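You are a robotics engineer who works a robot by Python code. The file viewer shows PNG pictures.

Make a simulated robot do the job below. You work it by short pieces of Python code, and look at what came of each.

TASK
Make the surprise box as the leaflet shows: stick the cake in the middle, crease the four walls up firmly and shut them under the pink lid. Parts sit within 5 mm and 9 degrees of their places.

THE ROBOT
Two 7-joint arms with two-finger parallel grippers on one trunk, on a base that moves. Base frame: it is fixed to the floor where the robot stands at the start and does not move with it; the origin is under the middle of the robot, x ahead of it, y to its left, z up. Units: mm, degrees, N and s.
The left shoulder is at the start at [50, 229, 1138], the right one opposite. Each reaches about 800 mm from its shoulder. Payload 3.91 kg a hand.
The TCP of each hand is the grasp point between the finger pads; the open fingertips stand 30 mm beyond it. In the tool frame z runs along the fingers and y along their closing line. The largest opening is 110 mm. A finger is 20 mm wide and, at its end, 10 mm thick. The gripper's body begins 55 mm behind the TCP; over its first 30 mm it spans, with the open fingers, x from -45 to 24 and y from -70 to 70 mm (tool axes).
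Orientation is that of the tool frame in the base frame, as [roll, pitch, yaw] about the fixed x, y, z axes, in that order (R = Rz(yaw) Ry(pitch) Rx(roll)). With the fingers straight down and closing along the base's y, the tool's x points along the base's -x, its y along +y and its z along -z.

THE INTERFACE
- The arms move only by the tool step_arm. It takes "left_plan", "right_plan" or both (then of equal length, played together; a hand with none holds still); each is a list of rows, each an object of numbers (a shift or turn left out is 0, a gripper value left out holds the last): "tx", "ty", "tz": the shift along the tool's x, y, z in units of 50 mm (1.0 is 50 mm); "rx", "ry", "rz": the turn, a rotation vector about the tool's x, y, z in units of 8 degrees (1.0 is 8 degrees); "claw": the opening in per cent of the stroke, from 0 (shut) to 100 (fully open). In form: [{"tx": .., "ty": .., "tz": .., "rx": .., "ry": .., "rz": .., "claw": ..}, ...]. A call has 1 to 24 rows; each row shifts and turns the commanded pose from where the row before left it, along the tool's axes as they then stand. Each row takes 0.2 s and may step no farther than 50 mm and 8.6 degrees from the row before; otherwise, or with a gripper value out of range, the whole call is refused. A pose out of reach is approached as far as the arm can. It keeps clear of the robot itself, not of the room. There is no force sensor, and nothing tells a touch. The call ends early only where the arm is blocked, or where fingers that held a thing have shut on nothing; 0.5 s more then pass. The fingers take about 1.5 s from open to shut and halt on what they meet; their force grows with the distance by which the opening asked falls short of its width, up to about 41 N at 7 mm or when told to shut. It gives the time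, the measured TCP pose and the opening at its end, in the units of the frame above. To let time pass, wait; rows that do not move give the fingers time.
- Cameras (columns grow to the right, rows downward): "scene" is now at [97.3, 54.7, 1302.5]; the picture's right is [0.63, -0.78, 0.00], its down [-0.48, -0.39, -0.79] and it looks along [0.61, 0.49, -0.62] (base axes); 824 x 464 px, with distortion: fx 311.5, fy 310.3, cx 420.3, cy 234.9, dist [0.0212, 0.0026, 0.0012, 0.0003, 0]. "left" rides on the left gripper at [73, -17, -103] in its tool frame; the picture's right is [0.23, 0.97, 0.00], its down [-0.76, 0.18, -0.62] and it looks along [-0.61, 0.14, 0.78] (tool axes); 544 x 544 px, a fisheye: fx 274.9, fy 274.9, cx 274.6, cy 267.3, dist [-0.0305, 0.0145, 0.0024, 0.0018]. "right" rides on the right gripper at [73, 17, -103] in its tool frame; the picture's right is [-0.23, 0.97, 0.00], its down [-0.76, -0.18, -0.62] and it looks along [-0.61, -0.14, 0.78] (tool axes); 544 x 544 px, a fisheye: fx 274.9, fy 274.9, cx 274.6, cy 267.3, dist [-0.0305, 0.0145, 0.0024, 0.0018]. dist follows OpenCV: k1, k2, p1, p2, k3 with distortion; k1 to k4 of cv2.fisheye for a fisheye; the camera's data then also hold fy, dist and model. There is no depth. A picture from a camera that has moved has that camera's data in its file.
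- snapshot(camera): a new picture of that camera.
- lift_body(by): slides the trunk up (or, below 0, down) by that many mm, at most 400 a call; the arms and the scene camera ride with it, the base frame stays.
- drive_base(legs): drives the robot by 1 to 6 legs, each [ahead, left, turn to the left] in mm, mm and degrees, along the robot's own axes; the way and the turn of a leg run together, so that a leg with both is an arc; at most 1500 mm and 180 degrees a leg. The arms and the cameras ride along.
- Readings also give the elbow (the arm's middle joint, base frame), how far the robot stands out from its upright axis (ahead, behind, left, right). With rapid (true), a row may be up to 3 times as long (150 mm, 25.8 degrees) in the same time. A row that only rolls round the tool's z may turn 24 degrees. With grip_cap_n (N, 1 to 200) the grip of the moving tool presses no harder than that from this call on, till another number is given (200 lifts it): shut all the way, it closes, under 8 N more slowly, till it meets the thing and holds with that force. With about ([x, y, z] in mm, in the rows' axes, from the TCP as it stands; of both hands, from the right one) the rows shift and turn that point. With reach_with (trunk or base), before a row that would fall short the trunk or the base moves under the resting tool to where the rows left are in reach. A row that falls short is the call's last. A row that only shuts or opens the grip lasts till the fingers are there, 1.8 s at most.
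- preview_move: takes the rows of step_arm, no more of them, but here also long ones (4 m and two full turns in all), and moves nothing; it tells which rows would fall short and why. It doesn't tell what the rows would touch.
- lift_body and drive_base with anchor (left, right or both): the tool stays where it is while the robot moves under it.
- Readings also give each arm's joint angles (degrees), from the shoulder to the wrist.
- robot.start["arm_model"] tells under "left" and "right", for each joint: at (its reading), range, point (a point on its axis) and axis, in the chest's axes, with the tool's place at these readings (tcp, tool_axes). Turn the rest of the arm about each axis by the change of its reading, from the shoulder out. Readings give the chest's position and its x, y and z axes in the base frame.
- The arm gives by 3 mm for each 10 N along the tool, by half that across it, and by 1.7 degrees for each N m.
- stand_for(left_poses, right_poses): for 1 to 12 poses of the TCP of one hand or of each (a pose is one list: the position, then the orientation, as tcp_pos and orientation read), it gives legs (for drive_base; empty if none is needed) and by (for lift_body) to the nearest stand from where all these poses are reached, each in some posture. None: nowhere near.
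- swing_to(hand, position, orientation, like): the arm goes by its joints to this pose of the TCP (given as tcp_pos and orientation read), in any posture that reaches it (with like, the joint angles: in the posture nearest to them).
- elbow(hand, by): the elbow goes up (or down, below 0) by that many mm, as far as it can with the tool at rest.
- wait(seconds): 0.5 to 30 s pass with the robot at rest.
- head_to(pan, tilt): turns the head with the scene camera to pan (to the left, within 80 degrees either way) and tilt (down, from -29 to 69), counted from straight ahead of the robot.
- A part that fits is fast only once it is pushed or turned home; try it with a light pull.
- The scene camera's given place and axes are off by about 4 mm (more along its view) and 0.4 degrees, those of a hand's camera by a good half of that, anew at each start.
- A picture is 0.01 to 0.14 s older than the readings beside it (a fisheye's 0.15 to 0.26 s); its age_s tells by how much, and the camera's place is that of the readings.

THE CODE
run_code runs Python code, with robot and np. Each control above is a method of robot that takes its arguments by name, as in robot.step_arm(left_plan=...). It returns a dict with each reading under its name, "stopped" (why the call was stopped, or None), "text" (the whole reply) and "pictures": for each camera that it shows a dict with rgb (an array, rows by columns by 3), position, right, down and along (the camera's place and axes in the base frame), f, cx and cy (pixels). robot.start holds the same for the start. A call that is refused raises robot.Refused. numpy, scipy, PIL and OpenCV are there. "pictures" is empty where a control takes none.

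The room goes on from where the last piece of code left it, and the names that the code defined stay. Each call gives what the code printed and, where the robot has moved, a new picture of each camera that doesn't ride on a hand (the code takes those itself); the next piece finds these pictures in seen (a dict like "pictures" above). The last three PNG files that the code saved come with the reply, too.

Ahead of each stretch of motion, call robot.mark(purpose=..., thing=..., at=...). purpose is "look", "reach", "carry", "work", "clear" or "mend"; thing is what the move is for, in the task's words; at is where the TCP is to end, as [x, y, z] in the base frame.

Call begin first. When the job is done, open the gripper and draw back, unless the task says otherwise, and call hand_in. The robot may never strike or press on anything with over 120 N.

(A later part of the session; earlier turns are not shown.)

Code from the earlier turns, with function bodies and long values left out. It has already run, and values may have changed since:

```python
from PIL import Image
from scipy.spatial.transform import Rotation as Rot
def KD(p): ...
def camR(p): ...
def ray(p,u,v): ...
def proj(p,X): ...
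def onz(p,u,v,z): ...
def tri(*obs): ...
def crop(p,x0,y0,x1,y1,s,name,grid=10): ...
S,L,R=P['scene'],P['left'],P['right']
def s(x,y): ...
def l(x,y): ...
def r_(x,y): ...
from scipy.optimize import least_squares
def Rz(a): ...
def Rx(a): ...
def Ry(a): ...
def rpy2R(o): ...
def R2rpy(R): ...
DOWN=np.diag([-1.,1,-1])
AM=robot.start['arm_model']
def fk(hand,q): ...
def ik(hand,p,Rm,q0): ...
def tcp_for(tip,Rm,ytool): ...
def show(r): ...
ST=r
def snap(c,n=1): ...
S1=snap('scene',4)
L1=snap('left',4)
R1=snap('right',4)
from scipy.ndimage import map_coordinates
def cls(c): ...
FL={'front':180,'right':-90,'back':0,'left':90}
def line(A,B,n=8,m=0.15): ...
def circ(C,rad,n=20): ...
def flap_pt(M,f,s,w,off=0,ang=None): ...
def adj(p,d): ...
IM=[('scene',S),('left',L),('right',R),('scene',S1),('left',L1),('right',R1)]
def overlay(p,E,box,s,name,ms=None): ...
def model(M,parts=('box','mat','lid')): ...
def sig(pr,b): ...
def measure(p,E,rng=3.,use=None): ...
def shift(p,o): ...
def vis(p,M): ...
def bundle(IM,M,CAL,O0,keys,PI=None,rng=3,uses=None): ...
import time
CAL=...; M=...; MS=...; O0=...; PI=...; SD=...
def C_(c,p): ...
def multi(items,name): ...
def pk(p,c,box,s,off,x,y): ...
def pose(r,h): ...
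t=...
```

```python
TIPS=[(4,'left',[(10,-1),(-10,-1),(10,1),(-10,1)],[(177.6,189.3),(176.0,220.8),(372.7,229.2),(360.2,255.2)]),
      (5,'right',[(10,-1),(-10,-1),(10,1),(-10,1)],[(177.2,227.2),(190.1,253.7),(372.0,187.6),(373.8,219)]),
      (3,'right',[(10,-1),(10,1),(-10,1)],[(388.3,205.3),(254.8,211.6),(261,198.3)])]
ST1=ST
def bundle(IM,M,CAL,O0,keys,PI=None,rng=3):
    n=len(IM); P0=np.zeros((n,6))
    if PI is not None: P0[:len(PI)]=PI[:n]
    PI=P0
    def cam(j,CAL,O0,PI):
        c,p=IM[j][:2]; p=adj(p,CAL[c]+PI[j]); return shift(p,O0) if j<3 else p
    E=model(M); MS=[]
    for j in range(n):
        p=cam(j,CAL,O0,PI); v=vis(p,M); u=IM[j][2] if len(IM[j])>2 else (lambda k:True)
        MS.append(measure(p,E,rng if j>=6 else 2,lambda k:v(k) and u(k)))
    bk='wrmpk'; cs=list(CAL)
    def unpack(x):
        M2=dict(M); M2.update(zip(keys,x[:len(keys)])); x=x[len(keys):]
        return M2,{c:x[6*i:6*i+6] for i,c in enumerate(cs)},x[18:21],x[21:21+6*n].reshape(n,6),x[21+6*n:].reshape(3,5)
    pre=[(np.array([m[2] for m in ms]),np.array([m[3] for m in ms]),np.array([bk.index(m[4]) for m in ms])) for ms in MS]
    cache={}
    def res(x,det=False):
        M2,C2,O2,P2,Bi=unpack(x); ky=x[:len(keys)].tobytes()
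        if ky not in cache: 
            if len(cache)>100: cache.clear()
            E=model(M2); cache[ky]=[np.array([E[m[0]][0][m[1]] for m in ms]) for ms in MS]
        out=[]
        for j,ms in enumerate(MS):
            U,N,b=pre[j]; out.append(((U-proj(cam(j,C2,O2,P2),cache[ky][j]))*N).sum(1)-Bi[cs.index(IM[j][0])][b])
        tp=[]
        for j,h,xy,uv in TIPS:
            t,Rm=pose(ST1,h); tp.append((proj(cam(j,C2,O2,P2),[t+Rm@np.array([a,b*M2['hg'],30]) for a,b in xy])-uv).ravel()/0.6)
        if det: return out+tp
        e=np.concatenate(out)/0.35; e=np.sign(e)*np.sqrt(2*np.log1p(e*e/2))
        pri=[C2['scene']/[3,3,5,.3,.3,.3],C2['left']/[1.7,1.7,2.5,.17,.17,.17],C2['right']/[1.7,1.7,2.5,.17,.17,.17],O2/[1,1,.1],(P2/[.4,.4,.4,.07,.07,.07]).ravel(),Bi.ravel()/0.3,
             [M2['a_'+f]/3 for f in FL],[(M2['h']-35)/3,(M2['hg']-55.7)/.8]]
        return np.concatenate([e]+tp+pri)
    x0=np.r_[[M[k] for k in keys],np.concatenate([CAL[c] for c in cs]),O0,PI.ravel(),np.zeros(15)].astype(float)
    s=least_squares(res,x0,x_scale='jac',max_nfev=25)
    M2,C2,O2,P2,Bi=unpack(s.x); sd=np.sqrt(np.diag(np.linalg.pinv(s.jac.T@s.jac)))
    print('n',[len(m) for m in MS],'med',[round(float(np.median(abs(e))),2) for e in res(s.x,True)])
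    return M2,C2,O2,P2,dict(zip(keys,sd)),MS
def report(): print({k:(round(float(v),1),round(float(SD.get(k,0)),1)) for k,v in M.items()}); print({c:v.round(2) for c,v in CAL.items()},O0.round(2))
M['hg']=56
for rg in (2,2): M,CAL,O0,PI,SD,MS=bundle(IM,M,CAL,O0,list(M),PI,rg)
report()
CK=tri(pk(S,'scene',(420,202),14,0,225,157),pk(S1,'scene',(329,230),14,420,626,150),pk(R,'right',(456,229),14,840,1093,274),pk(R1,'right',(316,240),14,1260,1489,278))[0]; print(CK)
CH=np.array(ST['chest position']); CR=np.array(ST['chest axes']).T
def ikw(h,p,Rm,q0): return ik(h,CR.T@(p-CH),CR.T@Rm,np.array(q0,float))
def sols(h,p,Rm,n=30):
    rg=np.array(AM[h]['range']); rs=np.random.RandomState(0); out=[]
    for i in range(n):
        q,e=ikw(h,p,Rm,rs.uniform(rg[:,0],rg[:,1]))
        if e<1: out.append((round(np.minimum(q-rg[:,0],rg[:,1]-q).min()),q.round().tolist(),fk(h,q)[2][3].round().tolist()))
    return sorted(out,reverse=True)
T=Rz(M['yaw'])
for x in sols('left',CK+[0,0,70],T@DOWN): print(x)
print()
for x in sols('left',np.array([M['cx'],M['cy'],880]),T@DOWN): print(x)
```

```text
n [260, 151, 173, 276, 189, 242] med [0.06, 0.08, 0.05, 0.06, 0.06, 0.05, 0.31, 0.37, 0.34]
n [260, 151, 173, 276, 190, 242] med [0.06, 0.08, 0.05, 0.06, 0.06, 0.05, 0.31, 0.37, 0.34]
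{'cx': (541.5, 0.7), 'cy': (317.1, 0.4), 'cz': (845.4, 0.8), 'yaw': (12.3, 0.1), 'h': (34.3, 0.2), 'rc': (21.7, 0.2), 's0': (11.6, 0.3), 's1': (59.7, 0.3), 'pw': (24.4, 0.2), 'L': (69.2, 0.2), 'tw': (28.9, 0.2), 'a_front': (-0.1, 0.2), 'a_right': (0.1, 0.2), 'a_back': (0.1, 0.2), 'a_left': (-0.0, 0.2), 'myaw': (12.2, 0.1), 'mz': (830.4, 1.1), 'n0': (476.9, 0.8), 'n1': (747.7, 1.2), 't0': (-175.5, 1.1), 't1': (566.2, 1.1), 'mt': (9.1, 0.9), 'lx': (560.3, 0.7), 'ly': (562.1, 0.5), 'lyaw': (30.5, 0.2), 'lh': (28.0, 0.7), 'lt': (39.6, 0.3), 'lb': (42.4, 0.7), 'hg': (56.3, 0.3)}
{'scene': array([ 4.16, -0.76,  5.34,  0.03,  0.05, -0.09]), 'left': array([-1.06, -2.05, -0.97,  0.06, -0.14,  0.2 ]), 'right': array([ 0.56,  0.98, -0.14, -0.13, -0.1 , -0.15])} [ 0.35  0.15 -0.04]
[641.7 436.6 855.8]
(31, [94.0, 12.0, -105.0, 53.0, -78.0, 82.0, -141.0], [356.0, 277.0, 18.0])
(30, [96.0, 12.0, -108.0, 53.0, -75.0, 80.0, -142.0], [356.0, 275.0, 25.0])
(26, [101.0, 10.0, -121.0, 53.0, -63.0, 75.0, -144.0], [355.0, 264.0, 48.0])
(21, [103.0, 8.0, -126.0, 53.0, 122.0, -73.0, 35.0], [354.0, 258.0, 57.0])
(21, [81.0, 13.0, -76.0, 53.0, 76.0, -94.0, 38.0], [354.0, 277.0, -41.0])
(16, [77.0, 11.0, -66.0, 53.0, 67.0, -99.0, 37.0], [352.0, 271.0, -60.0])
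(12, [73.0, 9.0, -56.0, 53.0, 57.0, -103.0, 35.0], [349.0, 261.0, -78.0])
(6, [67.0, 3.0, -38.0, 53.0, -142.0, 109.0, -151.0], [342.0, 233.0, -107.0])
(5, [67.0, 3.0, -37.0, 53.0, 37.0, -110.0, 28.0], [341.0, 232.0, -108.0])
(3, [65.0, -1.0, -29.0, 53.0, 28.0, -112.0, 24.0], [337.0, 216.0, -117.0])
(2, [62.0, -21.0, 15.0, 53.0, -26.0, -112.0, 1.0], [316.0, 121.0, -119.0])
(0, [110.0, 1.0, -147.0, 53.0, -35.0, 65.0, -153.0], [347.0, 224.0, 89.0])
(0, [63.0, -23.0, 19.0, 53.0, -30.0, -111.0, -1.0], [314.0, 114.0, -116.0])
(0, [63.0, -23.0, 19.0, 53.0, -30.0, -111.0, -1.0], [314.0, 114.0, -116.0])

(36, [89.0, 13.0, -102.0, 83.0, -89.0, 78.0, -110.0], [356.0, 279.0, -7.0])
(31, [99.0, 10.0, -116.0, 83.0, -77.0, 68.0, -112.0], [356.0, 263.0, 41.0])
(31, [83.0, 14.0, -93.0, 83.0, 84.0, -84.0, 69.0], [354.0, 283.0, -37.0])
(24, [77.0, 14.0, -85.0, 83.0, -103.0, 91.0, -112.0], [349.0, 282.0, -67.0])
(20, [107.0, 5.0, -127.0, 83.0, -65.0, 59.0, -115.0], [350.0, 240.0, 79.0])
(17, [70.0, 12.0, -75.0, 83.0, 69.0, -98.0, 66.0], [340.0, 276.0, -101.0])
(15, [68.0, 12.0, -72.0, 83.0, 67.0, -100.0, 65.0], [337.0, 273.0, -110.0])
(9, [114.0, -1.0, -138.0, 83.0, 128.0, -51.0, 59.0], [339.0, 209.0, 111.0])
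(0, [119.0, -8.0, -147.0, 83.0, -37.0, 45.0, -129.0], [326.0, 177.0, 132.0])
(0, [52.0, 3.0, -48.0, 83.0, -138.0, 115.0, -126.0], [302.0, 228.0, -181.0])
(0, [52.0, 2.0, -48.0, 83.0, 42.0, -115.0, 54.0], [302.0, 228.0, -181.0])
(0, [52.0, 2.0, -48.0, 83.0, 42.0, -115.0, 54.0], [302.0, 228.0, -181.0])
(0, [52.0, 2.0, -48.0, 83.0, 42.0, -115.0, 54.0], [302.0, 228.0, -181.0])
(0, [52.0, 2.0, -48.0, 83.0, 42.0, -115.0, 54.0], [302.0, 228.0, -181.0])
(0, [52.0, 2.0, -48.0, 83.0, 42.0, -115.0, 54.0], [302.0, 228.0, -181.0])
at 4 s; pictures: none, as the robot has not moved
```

```python
from scipy.spatial.transform import Slerp
from scipy.interpolate import PchipInterpolator
CMD={h:pose(ST,h) for h in('left','right')}
def BW(v): return np.array([M['cx'],M['cy'],M['cz']])+Rz(M['yaw'])@np.array(v,float)
def WB(X): return Rz(-M['yaw'])@(np.array(X,float)-[M['cx'],M['cy'],M['cz']])
def rows_from(p0,R0,poses,claw=None):
    rows=[]
    for i,(p,Rm) in enumerate(poses):
        d=R0.T@(p-p0)/50; w=np.degrees(Rot.from_matrix(R0.T@Rm).as_rotvec())/8
        row=dict(zip(['tx','ty','tz','rx','ry','rz'],[float(x) for x in np.r_[d,w]]))
        c=claw[i] if isinstance(claw,(list,tuple)) else claw
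        if c is not None: row['claw']=float(c)
        rows.append(row); p0,R0=p,Rm
    return rows
def ease(n):
    v=np.minimum(1,np.minimum(np.arange(n)+.7,n-np.arange(n)-.5)/max(1,n/3.5)); return np.cumsum(v)/v.sum()
def bez(p0,R0,ctrl,R1,n,rfrac=1.):
    Pn=np.array([p0]+list(ctrl),float); ts=np.linspace(0,1,200); pts=np.repeat(Pn[None],200,0)
    while pts.shape[1]>1: pts=pts[:,:-1]*(1-ts[:,None,None])+pts[:,1:]*ts[:,None,None]
    pts=pts[:,0]; sl=np.r_[0,np.cumsum(np.linalg.norm(np.diff(pts,axis=0),axis=1)+1e-9)]; sl/=sl[-1]
    sp=Slerp([0,1],Rot.from_matrix([R0,R1]))
    return [(np.array([np.interp(u,sl,pts[:,k]) for k in range(3)]),sp(min(1,u/rfrac)).as_matrix()) for u in ease(n)]
def run(left=None,right=None,lclaw=None,rclaw=None,preview=False,**kw):
    global ST
    a={}
    if left: a['left_plan']=rows_from(*CMD['left'],left,lclaw)
    if right: a['right_plan']=rows_from(*CMD['right'],right,rclaw)
    if preview:
        for k,v in a.items(): print(k,max(np.linalg.norm([x['tx'],x['ty'],x['tz']]) for x in v),max(np.linalg.norm([x['rx'],x['ry'],x['rz']]) for x in v))
        print(robot.preview_move(**a)['text']); return
    ST=robot.step_arm(**a,**kw)
    print('stopped',ST['stopped'],'t',ST['time'],'chest',ST['chest position'])
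    for h,ps in(('left',left),('right',right)):
        if ps:
            CMD[h]=ps[-1] if not ST['stopped'] else pose(ST,h); t,Rm=pose(ST,h)
            print(h,t,ST[h+'_orientation'],'box',WB(t).round(1),'err',(t-ps[-1][0]).round(1),np.degrees(Rot.from_matrix(Rm@ps[-1][1].T).as_rotvec()).round(2),'gap',ST[h+'_finger_gap'],ST[h+'_joint angles'],ST[h+'_elbow'])
    return ST
TH=50
RR=T@Rx(TH)@DOWN; RL=T@Rx(-TH)@DOWN
def tipR(v): return BW(v)-RR@np.array([0,-55,30])
def tipL(v): return BW(v)-RL@np.array([0,55,30])
hov=np.array([CK[0],CK[1],915])
lp=bez(*CMD['left'],[hov+[-30,25,110],hov],T@DOWN,16,.8)
rp=bez(*CMD['right'],[tipR([-85,-220,190]),tipR([-85,-200,70])],RR,16)
run(lp,rp,55,None,preview=True)
print(hov,rp[-1][0])
```

```text
left_plan 0.851719967063961 0.004794347114748945
right_plan 0.5589701007571479 0.5371310117434874
left hand would fall short: row 11, 12, 13, 14, 15 (row 11: joint 1, 2 at its end (1 is at the shoulder); short by 35.0 mm and 0.0 degrees; another posture of the arm reaches the last pose; with reach_with the robot looks for a place from which the rows are in reach)
[641.7 436.6 915. ] [498.30134268 115.65408909 976.7670871 ]
at 4 s; pictures: scene
```

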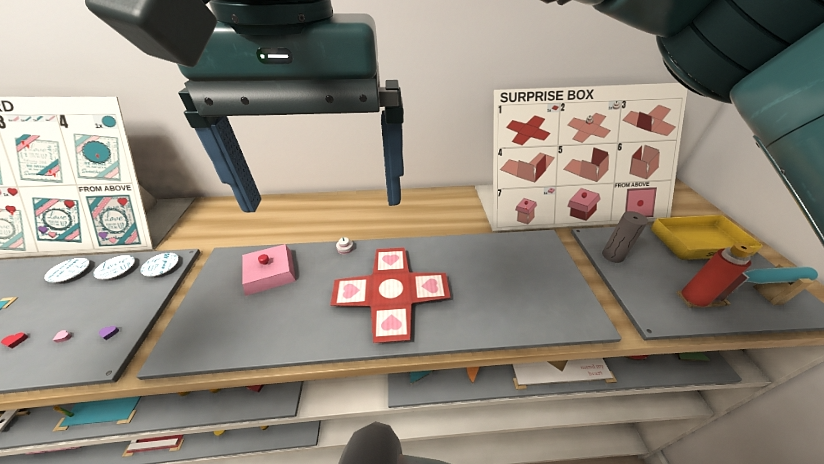

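```python
q0=np.array(ST['left_joint angles'])
for tgt,like in [(hov+[0,0,30],[85,13,-85,53,85,-90,38]),(hov+[-20,10,50],[75,20,-65,60,70,-100,38])]:
    q1,e=ikw('left',tgt,T@DOWN,like); print(q1.round(),e)
    for u in np.linspace(0,1,9):
        p,Rm,js=fk('left',q0+(q1-q0)*u); X=CH+CR@p
        print((Rz(-12.3)@X).round(),'tilt',np.degrees(np.arccos(-Rm[2,2])).round(),js[3].round())
p0=CMD['left'][0]
for c in ([p0+[0,0,-200],hov+[-100,100,100],hov],[p0+[-30,30,-250],hov+[-100,150,150],hov]):
    run(bez(*CMD['left'],c,T@DOWN,20,.8),None,55,None,preview=True)
```

```text
[ 87.  13. -85.  53.  85. -92.  39.] 0.00026761983409633586
[ 428.  629. 1094.] tilt 0.0 [ 21. 520. 104.]
[ 461.  640. 1054.] tilt 10.0 [ 44. 537.  43.]
[ 502.  629. 1008.] tilt 18.0 [ 82. 538. -11.]
[548. 595. 967.] tilt 24.0 [133. 524. -52.]
[594. 542. 935.] tilt 26.0 [190. 496. -76.]
[635. 477. 917.] tilt 25.0 [246. 455. -83.]
[669. 410. 912.] tilt 20.0 [297. 404. -72.]
[697. 346. 921.] tilt 12.0 [334. 345. -47.]
code14:7: RuntimeWarning: invalid value encountered in arccos
  print((Rz(-12.3)@X).round(),'tilt',np.degrees(np.arccos(-Rm[2,2])).round(),js[3].round())
[720. 290. 945.] tilt nan [356. 281. -12.]
[  79.   16.  -65.   62.   70. -104.   41.] 0.0006053933921431965
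[ 428.  629. 1094.] tilt 0.0 [ 21. 520. 104.]
[ 459.  642. 1061.] tilt 8.0 [ 43. 536.  46.]
[ 497.  637. 1022.] tilt 14.0 [ 79. 538.  -7.]
[539. 612. 986.] tilt 18.0 [126. 526. -50.]
[584. 568. 957.] tilt 19.0 [178. 501. -79.]
[625. 510. 941.] tilt 19.0 [232. 463. -92.]
[660. 443. 937.] tilt 15.0 [282. 415. -90.]
[686. 372. 945.] tilt 9.0 [322. 359. -74.]
[703. 304. 965.] tilt nan [349. 297. -48.]
left_plan 0.7269356122486448 0.0038524528525863506
every row is in reach
left_plan 0.7759877833200887 0.0038524528525863506
every row is in reach
at 4 s; pictures: scene
```

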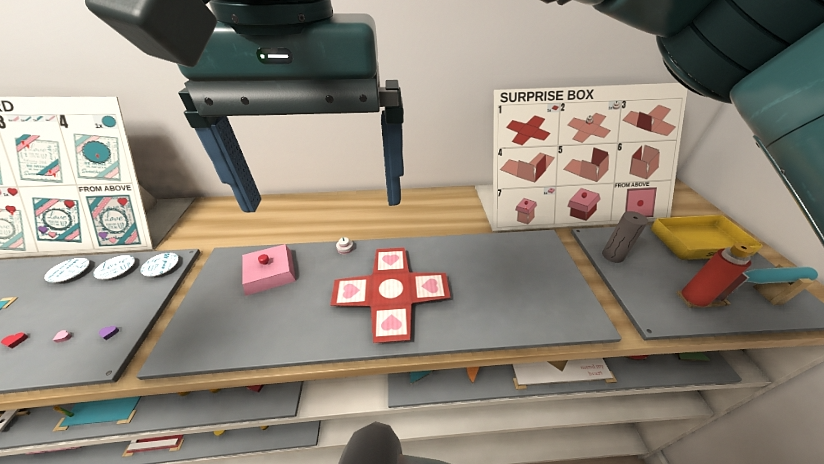

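```python
lp=bez(*CMD['left'],[p0+[0,0,-200],hov+[-100,100,100],hov],T@DOWN,20,.8)
rp=bez(*CMD['right'],[tipR([-85,-220,190]),tipR([-85,-200,70])],RR,20)
print([(Rz(-12.3)@p).round().tolist() for p,_ in lp[::2]])
ext=[(hov+[0,0,-50],T@DOWN),(hov,T@DOWN),(BW([0,0,35]),T@DOWN)]
pv=robot.preview_move(left_plan=rows_from(*CMD['left'],lp+ext),right_plan=rows_from(*CMD['right'],rp+rp[-1:]*3))['text']; print(pv)
if 'every row' in pv:
    robot.mark(purpose='reach',thing='cake',at=[CK[0],CK[1],864.5])
    run(lp,rp,55,None)
    L2=snap('left',3); R2=snap('right',3); ST2=ST
    Image.fromarray(L2['rgb']).resize((1088,1088),Image.LANCZOS).save('a.png'); Image.fromarray(R2['rgb']).resize((1088,1088),Image.LANCZOS).save('b.png')
```

```text
[[427.0, 629.0, 1089.0], [429.0, 627.0, 1061.0], [445.0, 610.0, 1014.0], [489.0, 564.0, 979.0], [537.0, 512.0, 968.0], [586.0, 458.0, 963.0], [633.0, 403.0, 958.0], [678.0, 349.0, 947.0], [706.0, 310.0, 930.0], [719.0, 292.0, 917.0]]
every row is in reach
stopped None t 9.1 chest [78.4, 203.5, 1138.4]
left [641.7 439.  916.2] [-180.0, -0.1, -167.9] box [123.8  97.9  70.8] err [0.  2.4 1.2] [-0.02  0.1  -0.16] gap 60.8 [77.5, 11.2, -68.8, 51.6, 68.8, -96.7, 36.4] [361.9, 544.3, 1077.6]
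right [498.2 117.8 977.6] [130.1, 0.0, -167.6] box [ -84.6 -185.5  132.2] err [-0.1  2.1  0.8] [-0.1  -0.02  0.14] gap 110.1 [67.3, 71.0, -71.3, 116.5, -57.7, 58.1, -147.2] [352.1, -262.9, 1099.9]
at 9 s; pictures: scene, a.png, b.png
```

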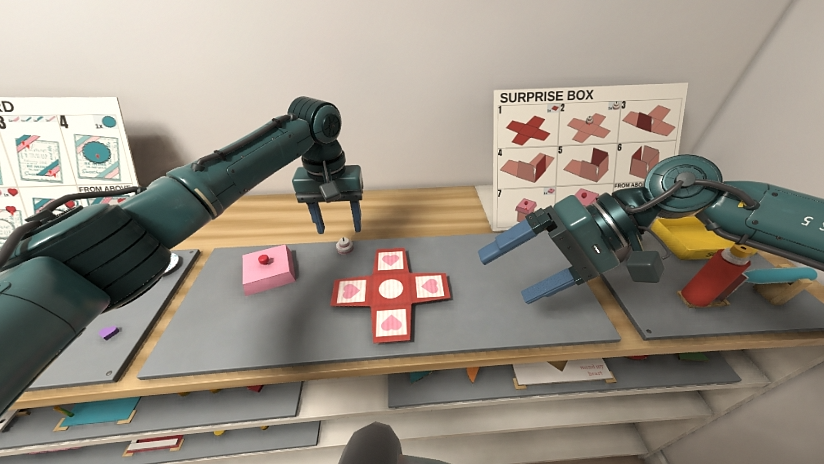

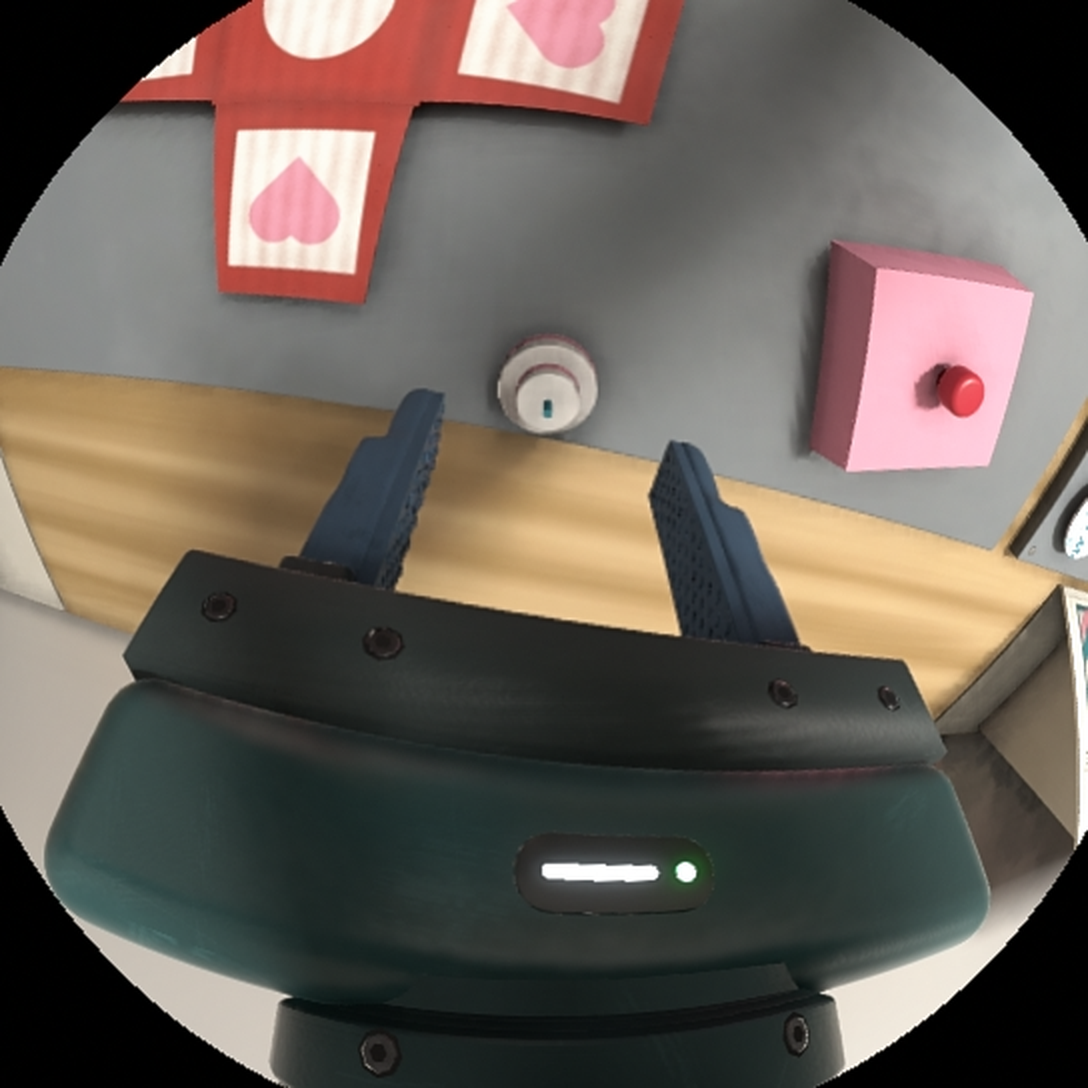

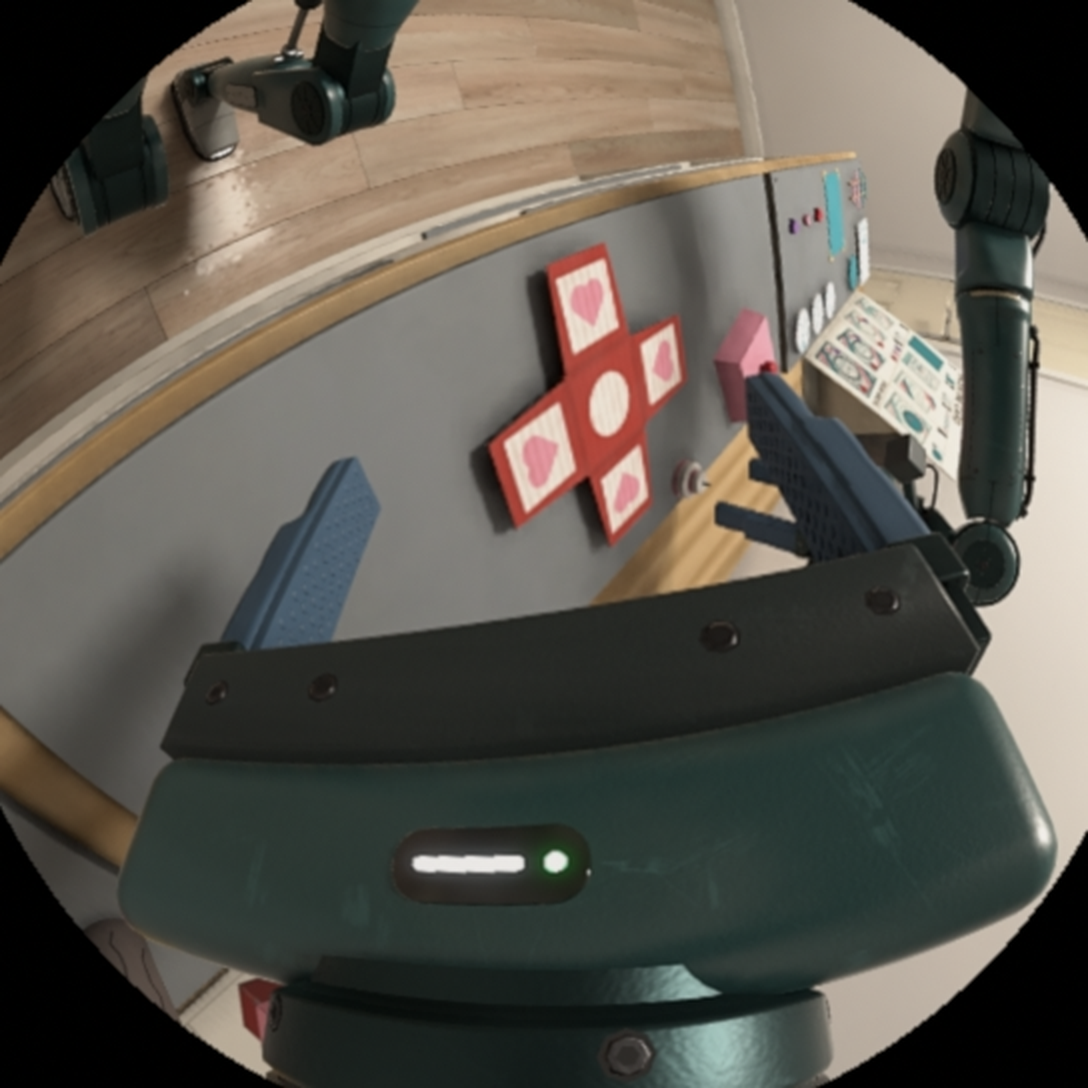

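```python
MOUNT={}
for h,p in(('left',L1),('right',R1)):
    t,Rm=pose(ST1,h); MOUNT[h]=(Rm.T@(p['position']-t),Rm.T@camR(p))
def tool_of(h,p):
    Rm=camR(p)@MOUNT[h][1].T; return p['position']-Rm@MOUNT[h][0],Rm
print(MOUNT['left'][0],MOUNT['right'][0],tool_of('left',L2)[0],tool_of('right',R2)[0])
IM=IM[:6]+[('left',L2),('right',R2)]
for rg in (4,2.5,2): M,CAL,O0,PI,SD,MS=bundle(IM,M,CAL,O0,list(M),PI,rg)
report(); print(PI.round(2))
multi([(L2,(240,160,310,225),10),(R2,(325,220,365,260),16)],'a.png')
overlay(adj(L2,CAL['left']+PI[6]),model(M),(50,0,544,290),3,'b.png',MS[6])
overlay(adj(R2,CAL['right']+PI[7]),model(M),(220,110,400,290),6,'c.png',MS[7])
```

```text
[  70.4697233   -15.35767293 -104.3231517 ] [  73.05566173   16.90679769 -103.55732944] [641.26829948 436.48331638 915.78457557] [498.19160365 116.952014   976.34976169]
n [260, 151, 173, 276, 190, 242, 140, 227] med [0.06, 0.08, 0.07, 0.07, 0.06, 0.07, 0.09, 0.08, 0.39, 0.43, 0.41]
n [262, 152, 173, 276, 190, 242, 138, 229] med [0.06, 0.08, 0.07, 0.07, 0.06, 0.07, 0.09, 0.08, 0.41, 0.42, 0.43]
n [262, 152, 173, 276, 190, 242, 138, 232] med [0.06, 0.08, 0.07, 0.07, 0.06, 0.07, 0.09, 0.08, 0.41, 0.41, 0.43]
{'cx': (541.8, 0.4), 'cy': (317.1, 0.3), 'cz': (845.8, 0.5), 'yaw': (12.3, 0.1), 'h': (34.5, 0.1), 'rc': (21.7, 0.1), 's0': (11.4, 0.1), 's1': (59.4, 0.1), 'pw': (24.4, 0.1), 'L': (69.2, 0.1), 'tw': (28.8, 0.1), 'a_front': (-0.0, 0.2), 'a_right': (0.0, 0.2), 'a_back': (0.1, 0.1), 'a_left': (-0.1, 0.1), 'myaw': (12.4, 0.1), 'mz': (831.8, 0.7), 'n0': (477.9, 0.5), 'n1': (747.2, 0.6), 't0': (-176.0, 0.8), 't1': (563.9, 0.8), 'mt': (10.6, 0.6), 'lx': (560.3, 0.5), 'ly': (562.1, 0.3), 'lyaw': (30.7, 0.1), 'lh': (26.8, 0.4), 'lt': (39.3, 0.1), 'lb': (43.5, 0.3), 'hg': (56.3, 0.2)}
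{'scene': array([ 4.39, -0.92,  5.64,  0.05,  0.02, -0.16]), 'left': array([-0.83, -1.86, -0.82,  0.06, -0.13,  0.12]), 'right': array([ 0.51,  0.49, -0.71, -0.25, -0.08, -0.19])} [ 0.7   0.03 -0.03]
[[ 0.22  0.24 -0.01 -0.03 -0.03  0.01]
 [ 0.03  0.11 -0.17 -0.03 -0.06  0.03]
 [ 0.27  0.18 -0.13 -0.05  0.01 -0.01]
 [-0.14 -0.25  0.05  0.04  0.03 -0.02]
 [-0.25 -0.37 -0.04  0.09 -0.02 -0.  ]
 [-0.04  0.11  0.53  0.07 -0.03 -0.07]
 [ 0.18  0.16  0.19 -0.05  0.06 -0.  ]
 [-0.2  -0.27 -0.42 -0.05  0.01  0.04]]
at 9 s; pictures: a.png, b.png, c.png
```

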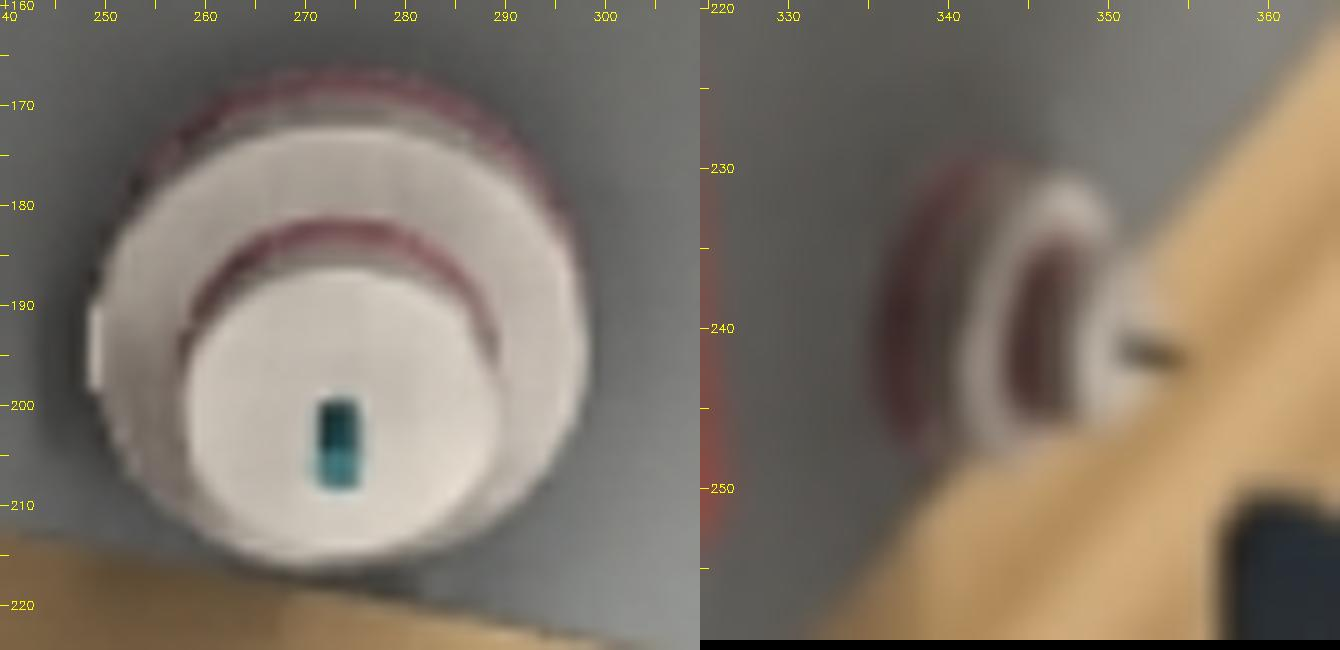

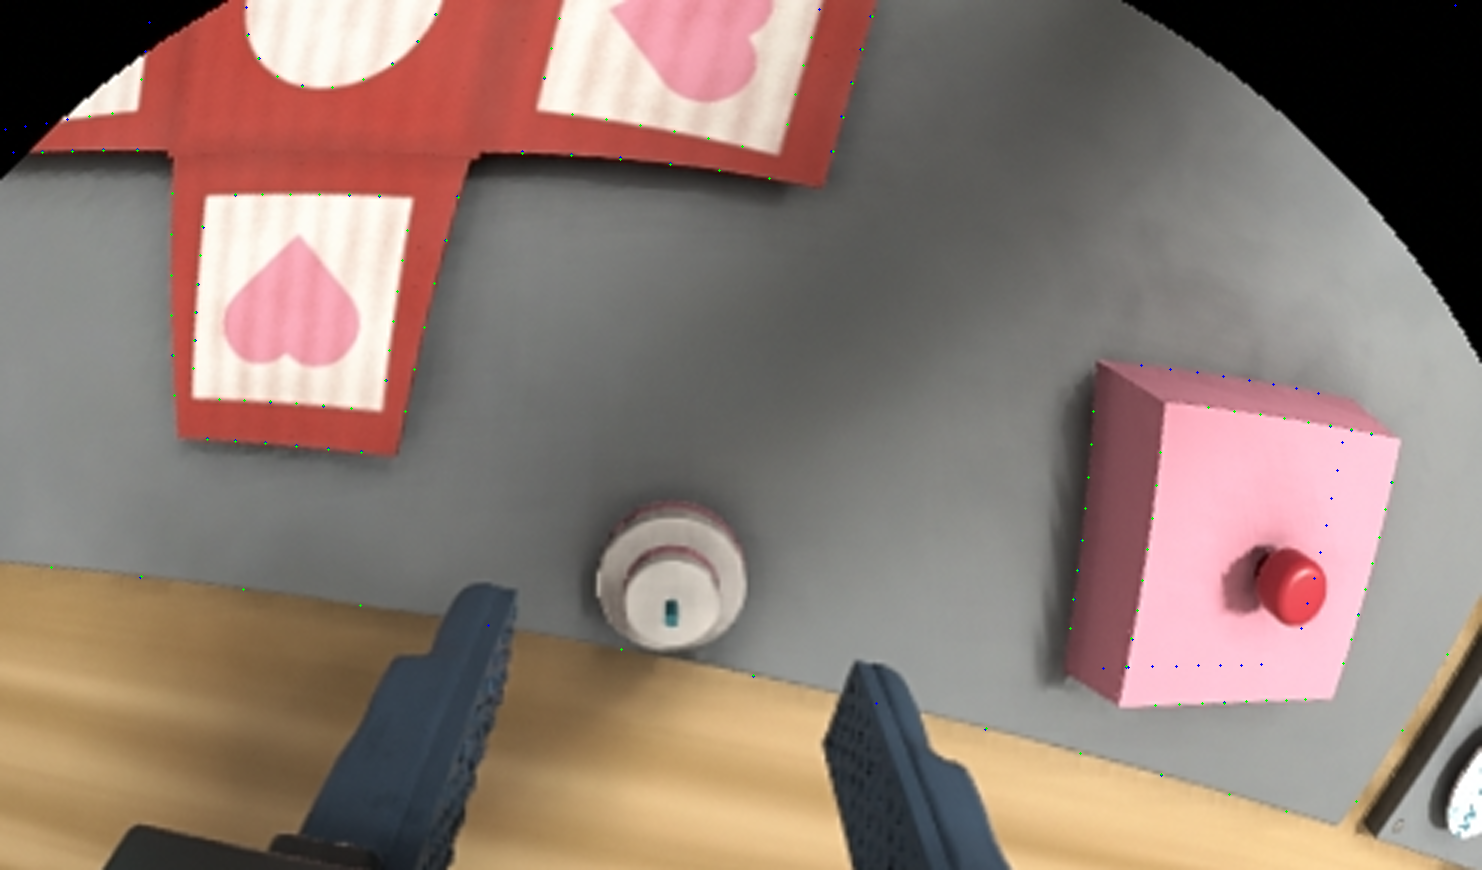

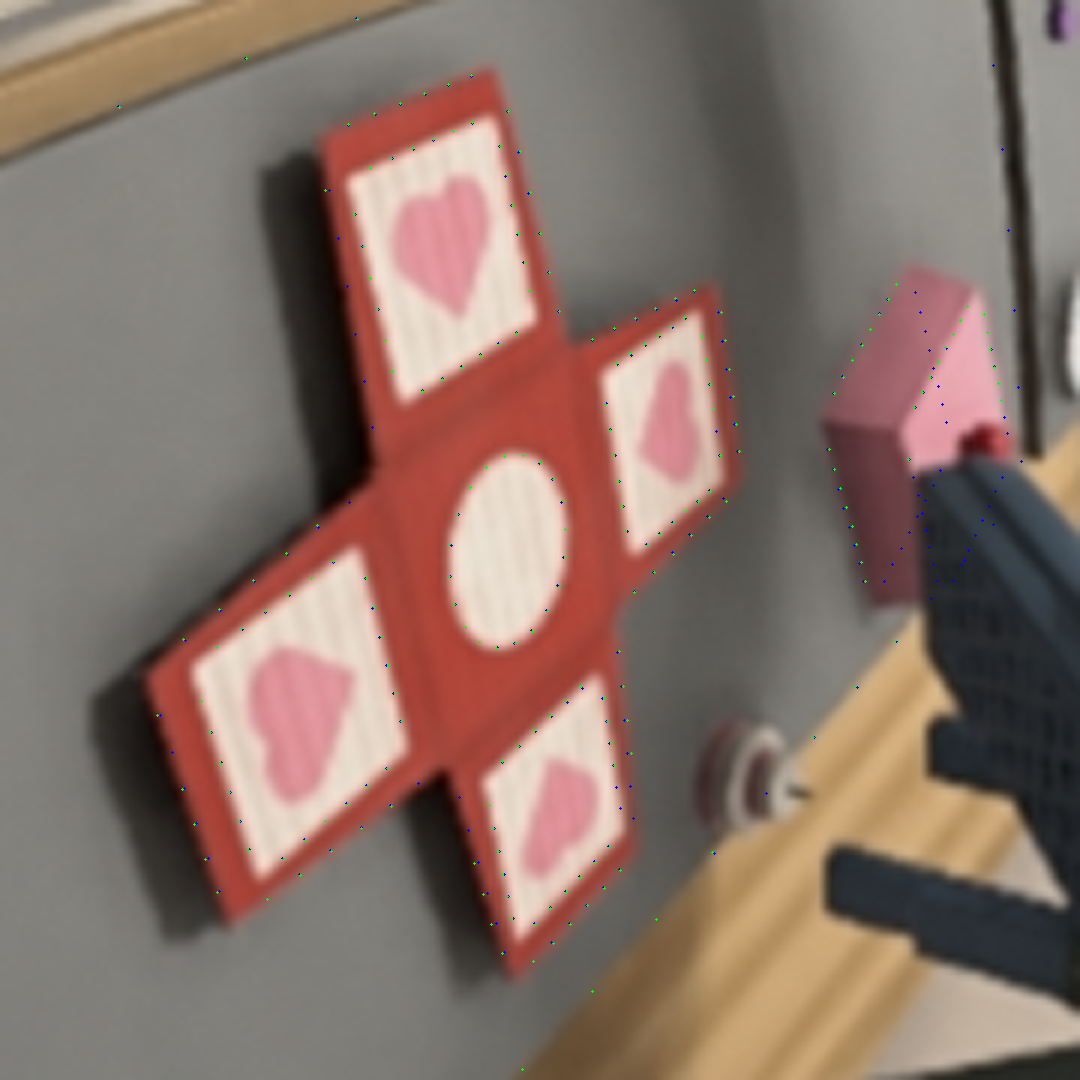

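```python
for h,sg in(('left',1),('right',-1)):
    Rm=np.array([[.228*sg,.9737,0],[-.7613,.1782*sg,-.6234],[-.607,.1421*sg,.782]]).T
    U_,_,V_=np.linalg.svd(Rm); MOUNT[h]=(np.array([72.8,-17*sg,-102.8]),U_@V_)
ST1={}
for h,p in(('left',L1),('right',R1)):
    t,Rm=tool_of(h,p); ST1[h+'_tcp_pos']=t; ST1[h+'_orientation']=R2rpy(Rm)
print(ST1, tool_of('left',L2)[0],tool_of('right',R2)[0])
for rg in (2,2): M,CAL,O0,PI,SD,MS=bundle(IM,M,CAL,O0,list(M),PI,rg)
report(); print(PI.round(2))
l2=adj(L2,CAL['left']+PI[6]); r2=adj(R2,CAL['right']+PI[7])
print(tri((l2,273.7,200.7),(r2,350.8,241.0),pk(S,'scene',(420,202),14,0,225,157),pk(S1,'scene',(329,230),14,420,626,150)))
print(tri((l2,273.4,194.2),(r2,345.8,239.7),pk(S,'scene',(420,202),14,0,218,208),pk(S1,'scene',(329,230),14,420,637,200)))
print(tri((l2,273.3,206.7),(r2,354.8,242.0)))
print(onz(l2,248.3,194,845.5),onz(l2,298.4,194,845.5),onz(l2,273.5,166,M['mz']))
```

```text
{'left_tcp_pos': array([ 284.71271168,  707.36344732, 1095.10928097]), 'left_orientation': array([ 1.79996998e+02,  8.68306694e-02, -1.67442910e+02]), 'right_tcp_pos': array([ 406.20613781,  330.51230807, 1163.00927226]), 'right_orientation': array([-1.79984684e+02,  8.53379905e-02, -1.67385330e+02])} [643.20634165 438.52681419 917.28614362] [498.03295712 116.40899976 976.87450198]
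n [262, 152, 173, 276, 190, 242, 138, 232] med [0.06, 0.08, 0.07, 0.07, 0.06, 0.07, 0.08, 0.08, 0.44, 0.56, 0.63]
n [262, 152, 173, 276, 190, 242, 138, 232] med [0.06, 0.08, 0.08, 0.07, 0.07, 0.07, 0.08, 0.08, 0.44, 0.56, 0.63]
{'cx': (542.9, 0.4), 'cy': (317.6, 0.3), 'cz': (845.8, 0.5), 'yaw': (12.2, 0.1), 'h': (34.6, 0.1), 'rc': (21.7, 0.1), 's0': (11.4, 0.1), 's1': (59.5, 0.1), 'pw': (24.4, 0.1), 'L': (69.3, 0.1), 'tw': (28.9, 0.1), 'a_front': (-0.1, 0.2), 'a_right': (-0.1, 0.2), 'a_back': (0.1, 0.1), 'a_left': (-0.0, 0.1), 'myaw': (12.2, 0.1), 'mz': (831.8, 0.7), 'n0': (478.5, 0.5), 'n1': (748.3, 0.6), 't0': (-174.7, 0.8), 't1': (566.3, 0.8), 'mt': (10.6, 0.7), 'lx': (561.9, 0.5), 'ly': (563.0, 0.3), 'lyaw': (30.5, 0.1), 'lh': (26.9, 0.4), 'lt': (39.3, 0.1), 'lb': (43.5, 0.3), 'hg': (56.2, 0.2)}
{'scene': array([ 3.85, -0.98,  5.55,  0.12,  0.09, -0.07]), 'left': array([-0.3 ,  0.28, -0.21,  0.12, -0.19,  0.24]), 'right': array([ 0.63,  0.44, -0.8 , -0.35, -0.07, -0.08])} [ 0.37  0.21 -0.02]
[[ 0.3   0.19  0.08 -0.04 -0.   -0.  ]
 [ 0.09  0.03 -0.28 -0.02 -0.05  0.03]
 [ 0.26  0.13 -0.12 -0.03 -0.02  0.01]
 [-0.23 -0.21 -0.04  0.04  0.01 -0.  ]
 [ 0.24  0.35  0.    0.08 -0.02  0.04]
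 [-0.07 -0.    0.35  0.03 -0.01 -0.04]
 [-0.34 -0.36  0.27 -0.04  0.04 -0.02]
 [-0.16 -0.1  -0.26 -0.06  0.02  0.01]]
(array([643.9, 437.3, 856.1]), [0.2, 0.3, 0.7, 0.5])
(array([643.6, 437.4, 845.6]), [0.6, 0.4, 1.0, 0.2])
(array([644.2, 437.2, 864. ]), [0.2, 0.2])
[650.78186759 421.10354918 845.5       ] [636.31122646 452.24913618 845.5       ] [629.02627372 430.00669135 831.78170133]
at 9 s; pictures: none, as the robot has not moved
```

```python
def true_tool(h,pc):
    # pc: true (adjusted) camera -> tool pose through the calibrated mount
    d=CAL[h]; Rn=camR(pc)@Rot.from_rotvec(np.radians(d[3:])).as_matrix().T
    pn=pc['position']-Rn@d[:3]; Rm=Rn@MOUNT[h][1].T; return pn-Rm@MOUNT[h][0],Rm
CK=np.array([643.8,437.35,M['mz']])
tl,Rl=true_tool('left',l2); tr,Rr_=true_tool('right',r2)
OFF={'left':tl-CMD['left'][0],'right':tr-CMD['right'][0]}; print(OFF)
g=CK+[0,0,34]-OFF['left']; print(g-CMD['left'][0])
robot.mark(purpose='reach',thing='cake',at=(CK+[0,0,34]).tolist())
lp=bez(*CMD['left'],[g+[0,0,20],g],T@DOWN,5)
run(lp+lp[-1:],None,[55,55,52,48,45,0],None,grip_cap_n=15)
L3=snap('left',2); R3=snap('right',2)
multi([(L3,(170,150,390,330),4),(R3,(315,205,395,285),9)],'a.png')
```

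```text
{'left': array([1.5812211 , 1.67415314, 1.90257147]), 'right': array([-0.36744388,  0.50774112,  0.18315302])}
[  0.5187789   -0.92415314 -51.12087015]
stopped None t 12.2 chest [78.3, 203.4, 1138.4]
left [641.1 434.7 863.8] [180.0, 0.1, -167.9] box [120.7  93.7  18. ] err [-1.1 -1.  -0.1] [ 0.02 -0.1  -0.16] gap 32.8 [72.8, 10.2, -69.7, 49.4, 66.1, -91.4, 35.4] [361.7, 537.9, 1053.2]
at 12 s; pictures: scene, a.png
```

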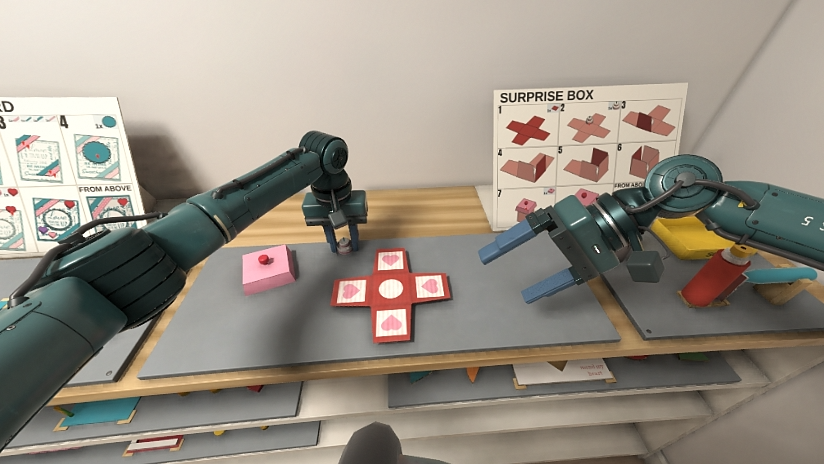

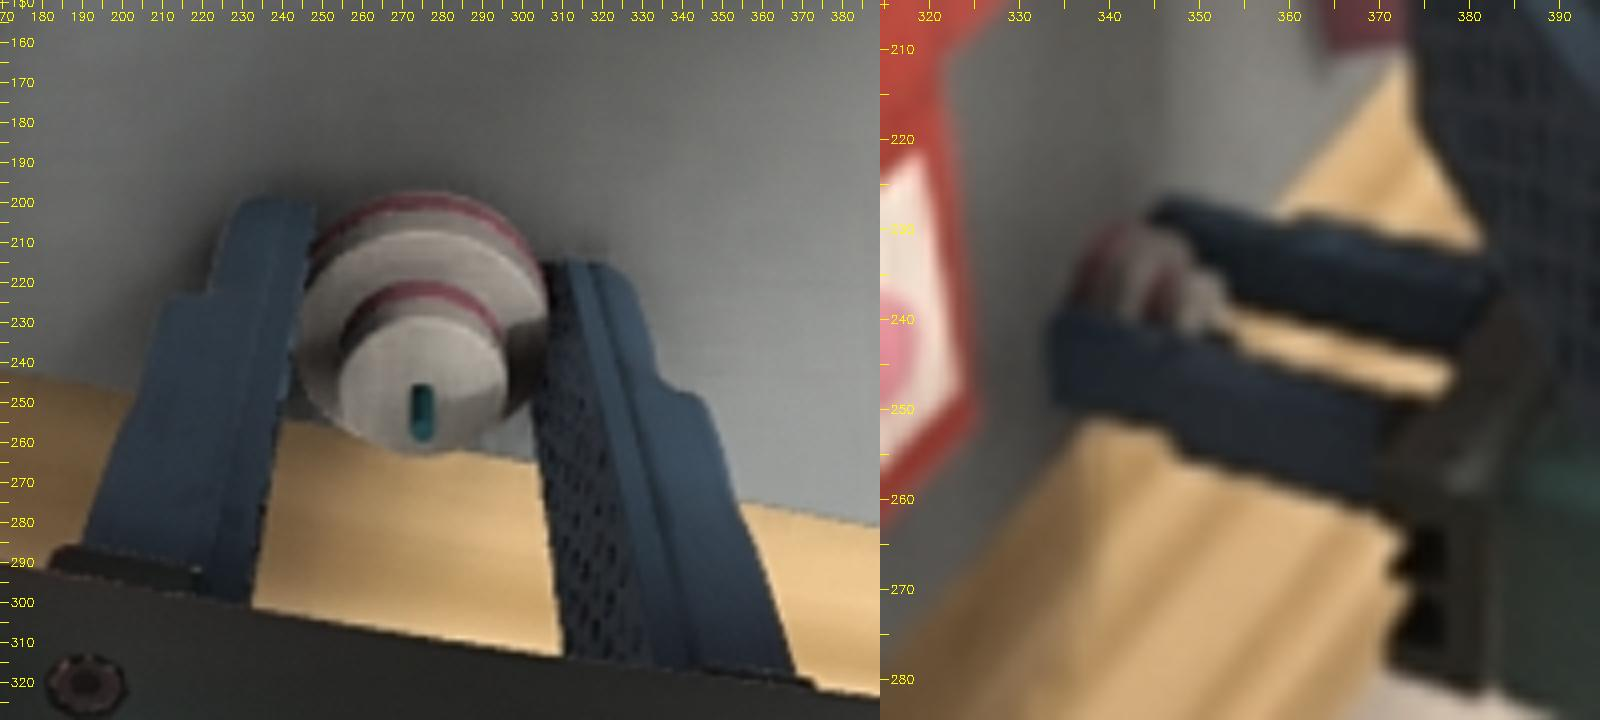

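```python
def cam_in_tool(h,p):
    q=dict(p); q['position']=MOUNT[h][0]; q['right'],q['down'],q['along']=MOUNT[h][1].T; return adj(q,CAL[h])
ct=cam_in_tool('left',L3); print('cake in tool',onz(ct,274.8,247.4,34-24.3), np.linalg.norm(onz(ct,254.2,245.5,9.7)-onz(ct,296.5,245.5,9.7)), np.linalg.norm(onz(l2,258.1,201,856.1)-onz(l2,289.4,201,856.1)))
place=BW([0,0,34])-OFF['left']
robot.mark(purpose='carry',thing='cake',at=BW([0,0,34]).tolist())
g=CMD['left'][0]
lp=bez(*CMD['left'],[g+[0,0,65],place+[0,0,55],place+[0,0,14]],T@DOWN,10)
run(lp)
L4=snap('left',2); R4=snap('right',2)
multi([(L4,(100,60,450,330),3),(R4,(260,150,380,270),6)],'a.png')
```

```text
cake in tool [-2.34969111 -0.04048702  9.7       ] 20.943225622322586 20.387160300040822
stopped None t 14.7 chest [78.3, 203.4, 1138.0]
left [542.1 315.6 892. ] [180.0, 0.1, -167.9] box [-1.2 -1.8 46.2] err [ 0.8 -0.3  0.1] [ 0.02 -0.1  -0.16] gap 32.8 [68.6, 11.3, -70.8, 82.8, 66.8, -101.0, 65.1] [350.5, 543.9, 1033.7]
at 15 s; pictures: scene, a.png
```

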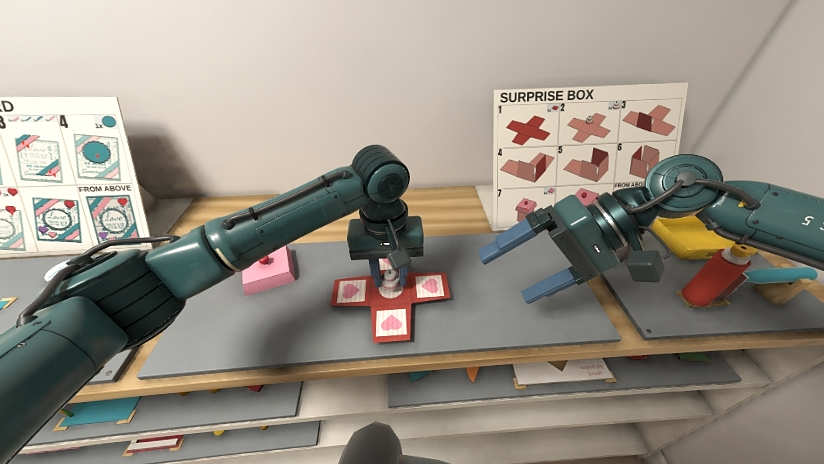

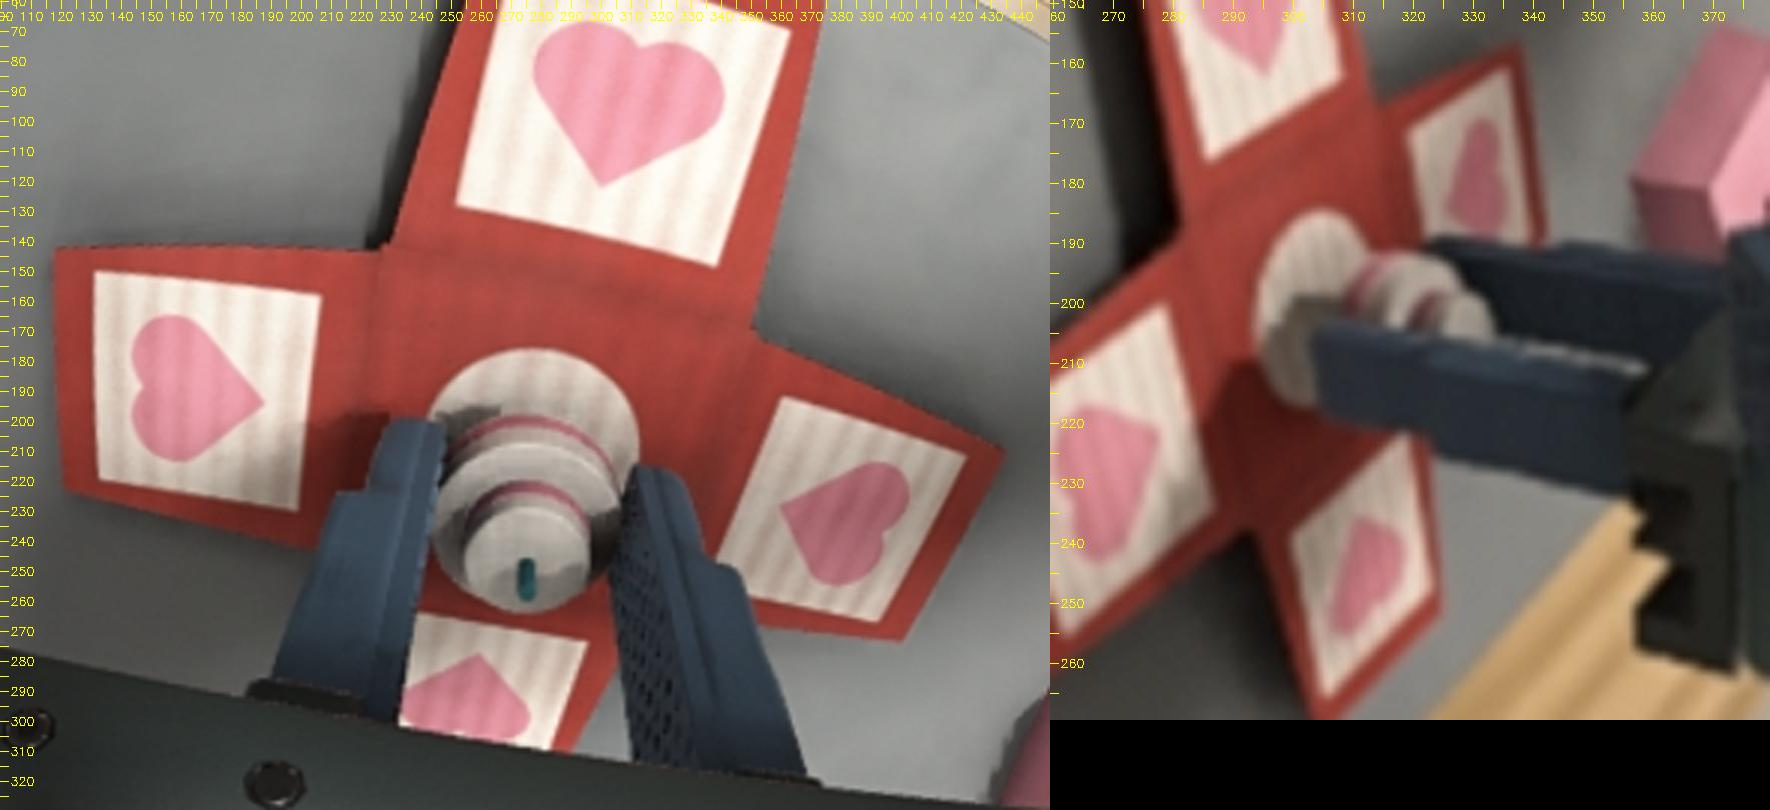

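```python
def locate(c,p,use=None,parts=('box','mat'),free=(),rngs=(5,3,2),verbose=True,sig_=(1.2,1.2,1.2,.15,.15,.15)):
    d=np.zeros(6); M2=dict(M)
    for rg in rngs:
        pc=adj(p,CAL[c]+d); v=vis(pc,M2)
        ms=measure(pc,model(M2,parts),rg,lambda k:v(k) and (use is None or use(k)))
        U=np.array([m[2] for m in ms]); N=np.array([m[3] for m in ms]); b=np.array(['wrmpk'.index(m[4]) for m in ms])
        def res(x,det=False):
            M3=dict(M2); M3.update(zip(free,x[11:])); E=model(M3,parts)
            e=((U-proj(adj(p,CAL[c]+x[:6]),[E[m[0]][0][m[1]] for m in ms]))*N).sum(1)-x[6:11][b]
            if det: return e
            e=e/.35; return np.r_[np.sign(e)*np.sqrt(2*np.log1p(e*e/2)),x[:6]/sig_,x[6:11]/.3]
        s=least_squares(res,np.r_[d,np.zeros(5),[M2[k] for k in free]],x_scale='jac'); d=s.x[:6]; M2.update(zip(free,s.x[11:]))
    if verbose: print(c,'n',len(ms),'med',np.median(abs(res(s.x,True))).round(2),'d',d.round(2),{k:round(M2[k],1) for k in free})
    pc=adj(p,CAL[c]+d); pc['ms']=ms; pc['M']=M2; return pc
l4=locate('left',L4,parts=('box',)); r4=locate('right',R4)
tl,Rl=true_tool('left',l4); print('tool',WB(tl).round(1),R2rpy(Rl).round(2),'off',(tl-CMD['left'][0]).round(1))
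X,e=tri((l4,275.2,246.0),(r4,329.2,203.7)); print(WB(X).round(1),e)
for z in (36,37,38,39): print(z,WB(onz(l4,274.8,247.4,M['cz']+z)).round(1), np.linalg.norm(onz(l4,254.2,245.5,M['cz']+z)-onz(l4,296.5,245.5,M['cz']+z)).round(2))
print(proj(r4,[tl+Rl@np.array([x,-26.4,30]) for x in (10,-10)]))
```

```text
left n 132 med 0.08 d [-2.23 -0.6   0.09 -0.03  0.12  0.01] {}
right n 155 med 0.07 d [ 0.53  0.06  0.69 -0.07  0.07 -0.04] {}
tool [ 0.5 -0.5 46.4] [ 179.92    0.18 -167.91] off [2.2 1.2 0.3]
[-2.  -1.1 40.7] [1.1, 1.1]
36 [ 3.3 -0.5 36. ] 21.07
37 [ 2.6 -0.6 37. ] 20.88
38 [ 2.  -0.8 38. ] 20.69
39 [ 1.3 -0.9 39. ] 20.51
[[300.96994638 205.61289662]
 [303.81435967 219.66142889]]
at 15 s; pictures: none, as the robot has not moved
```

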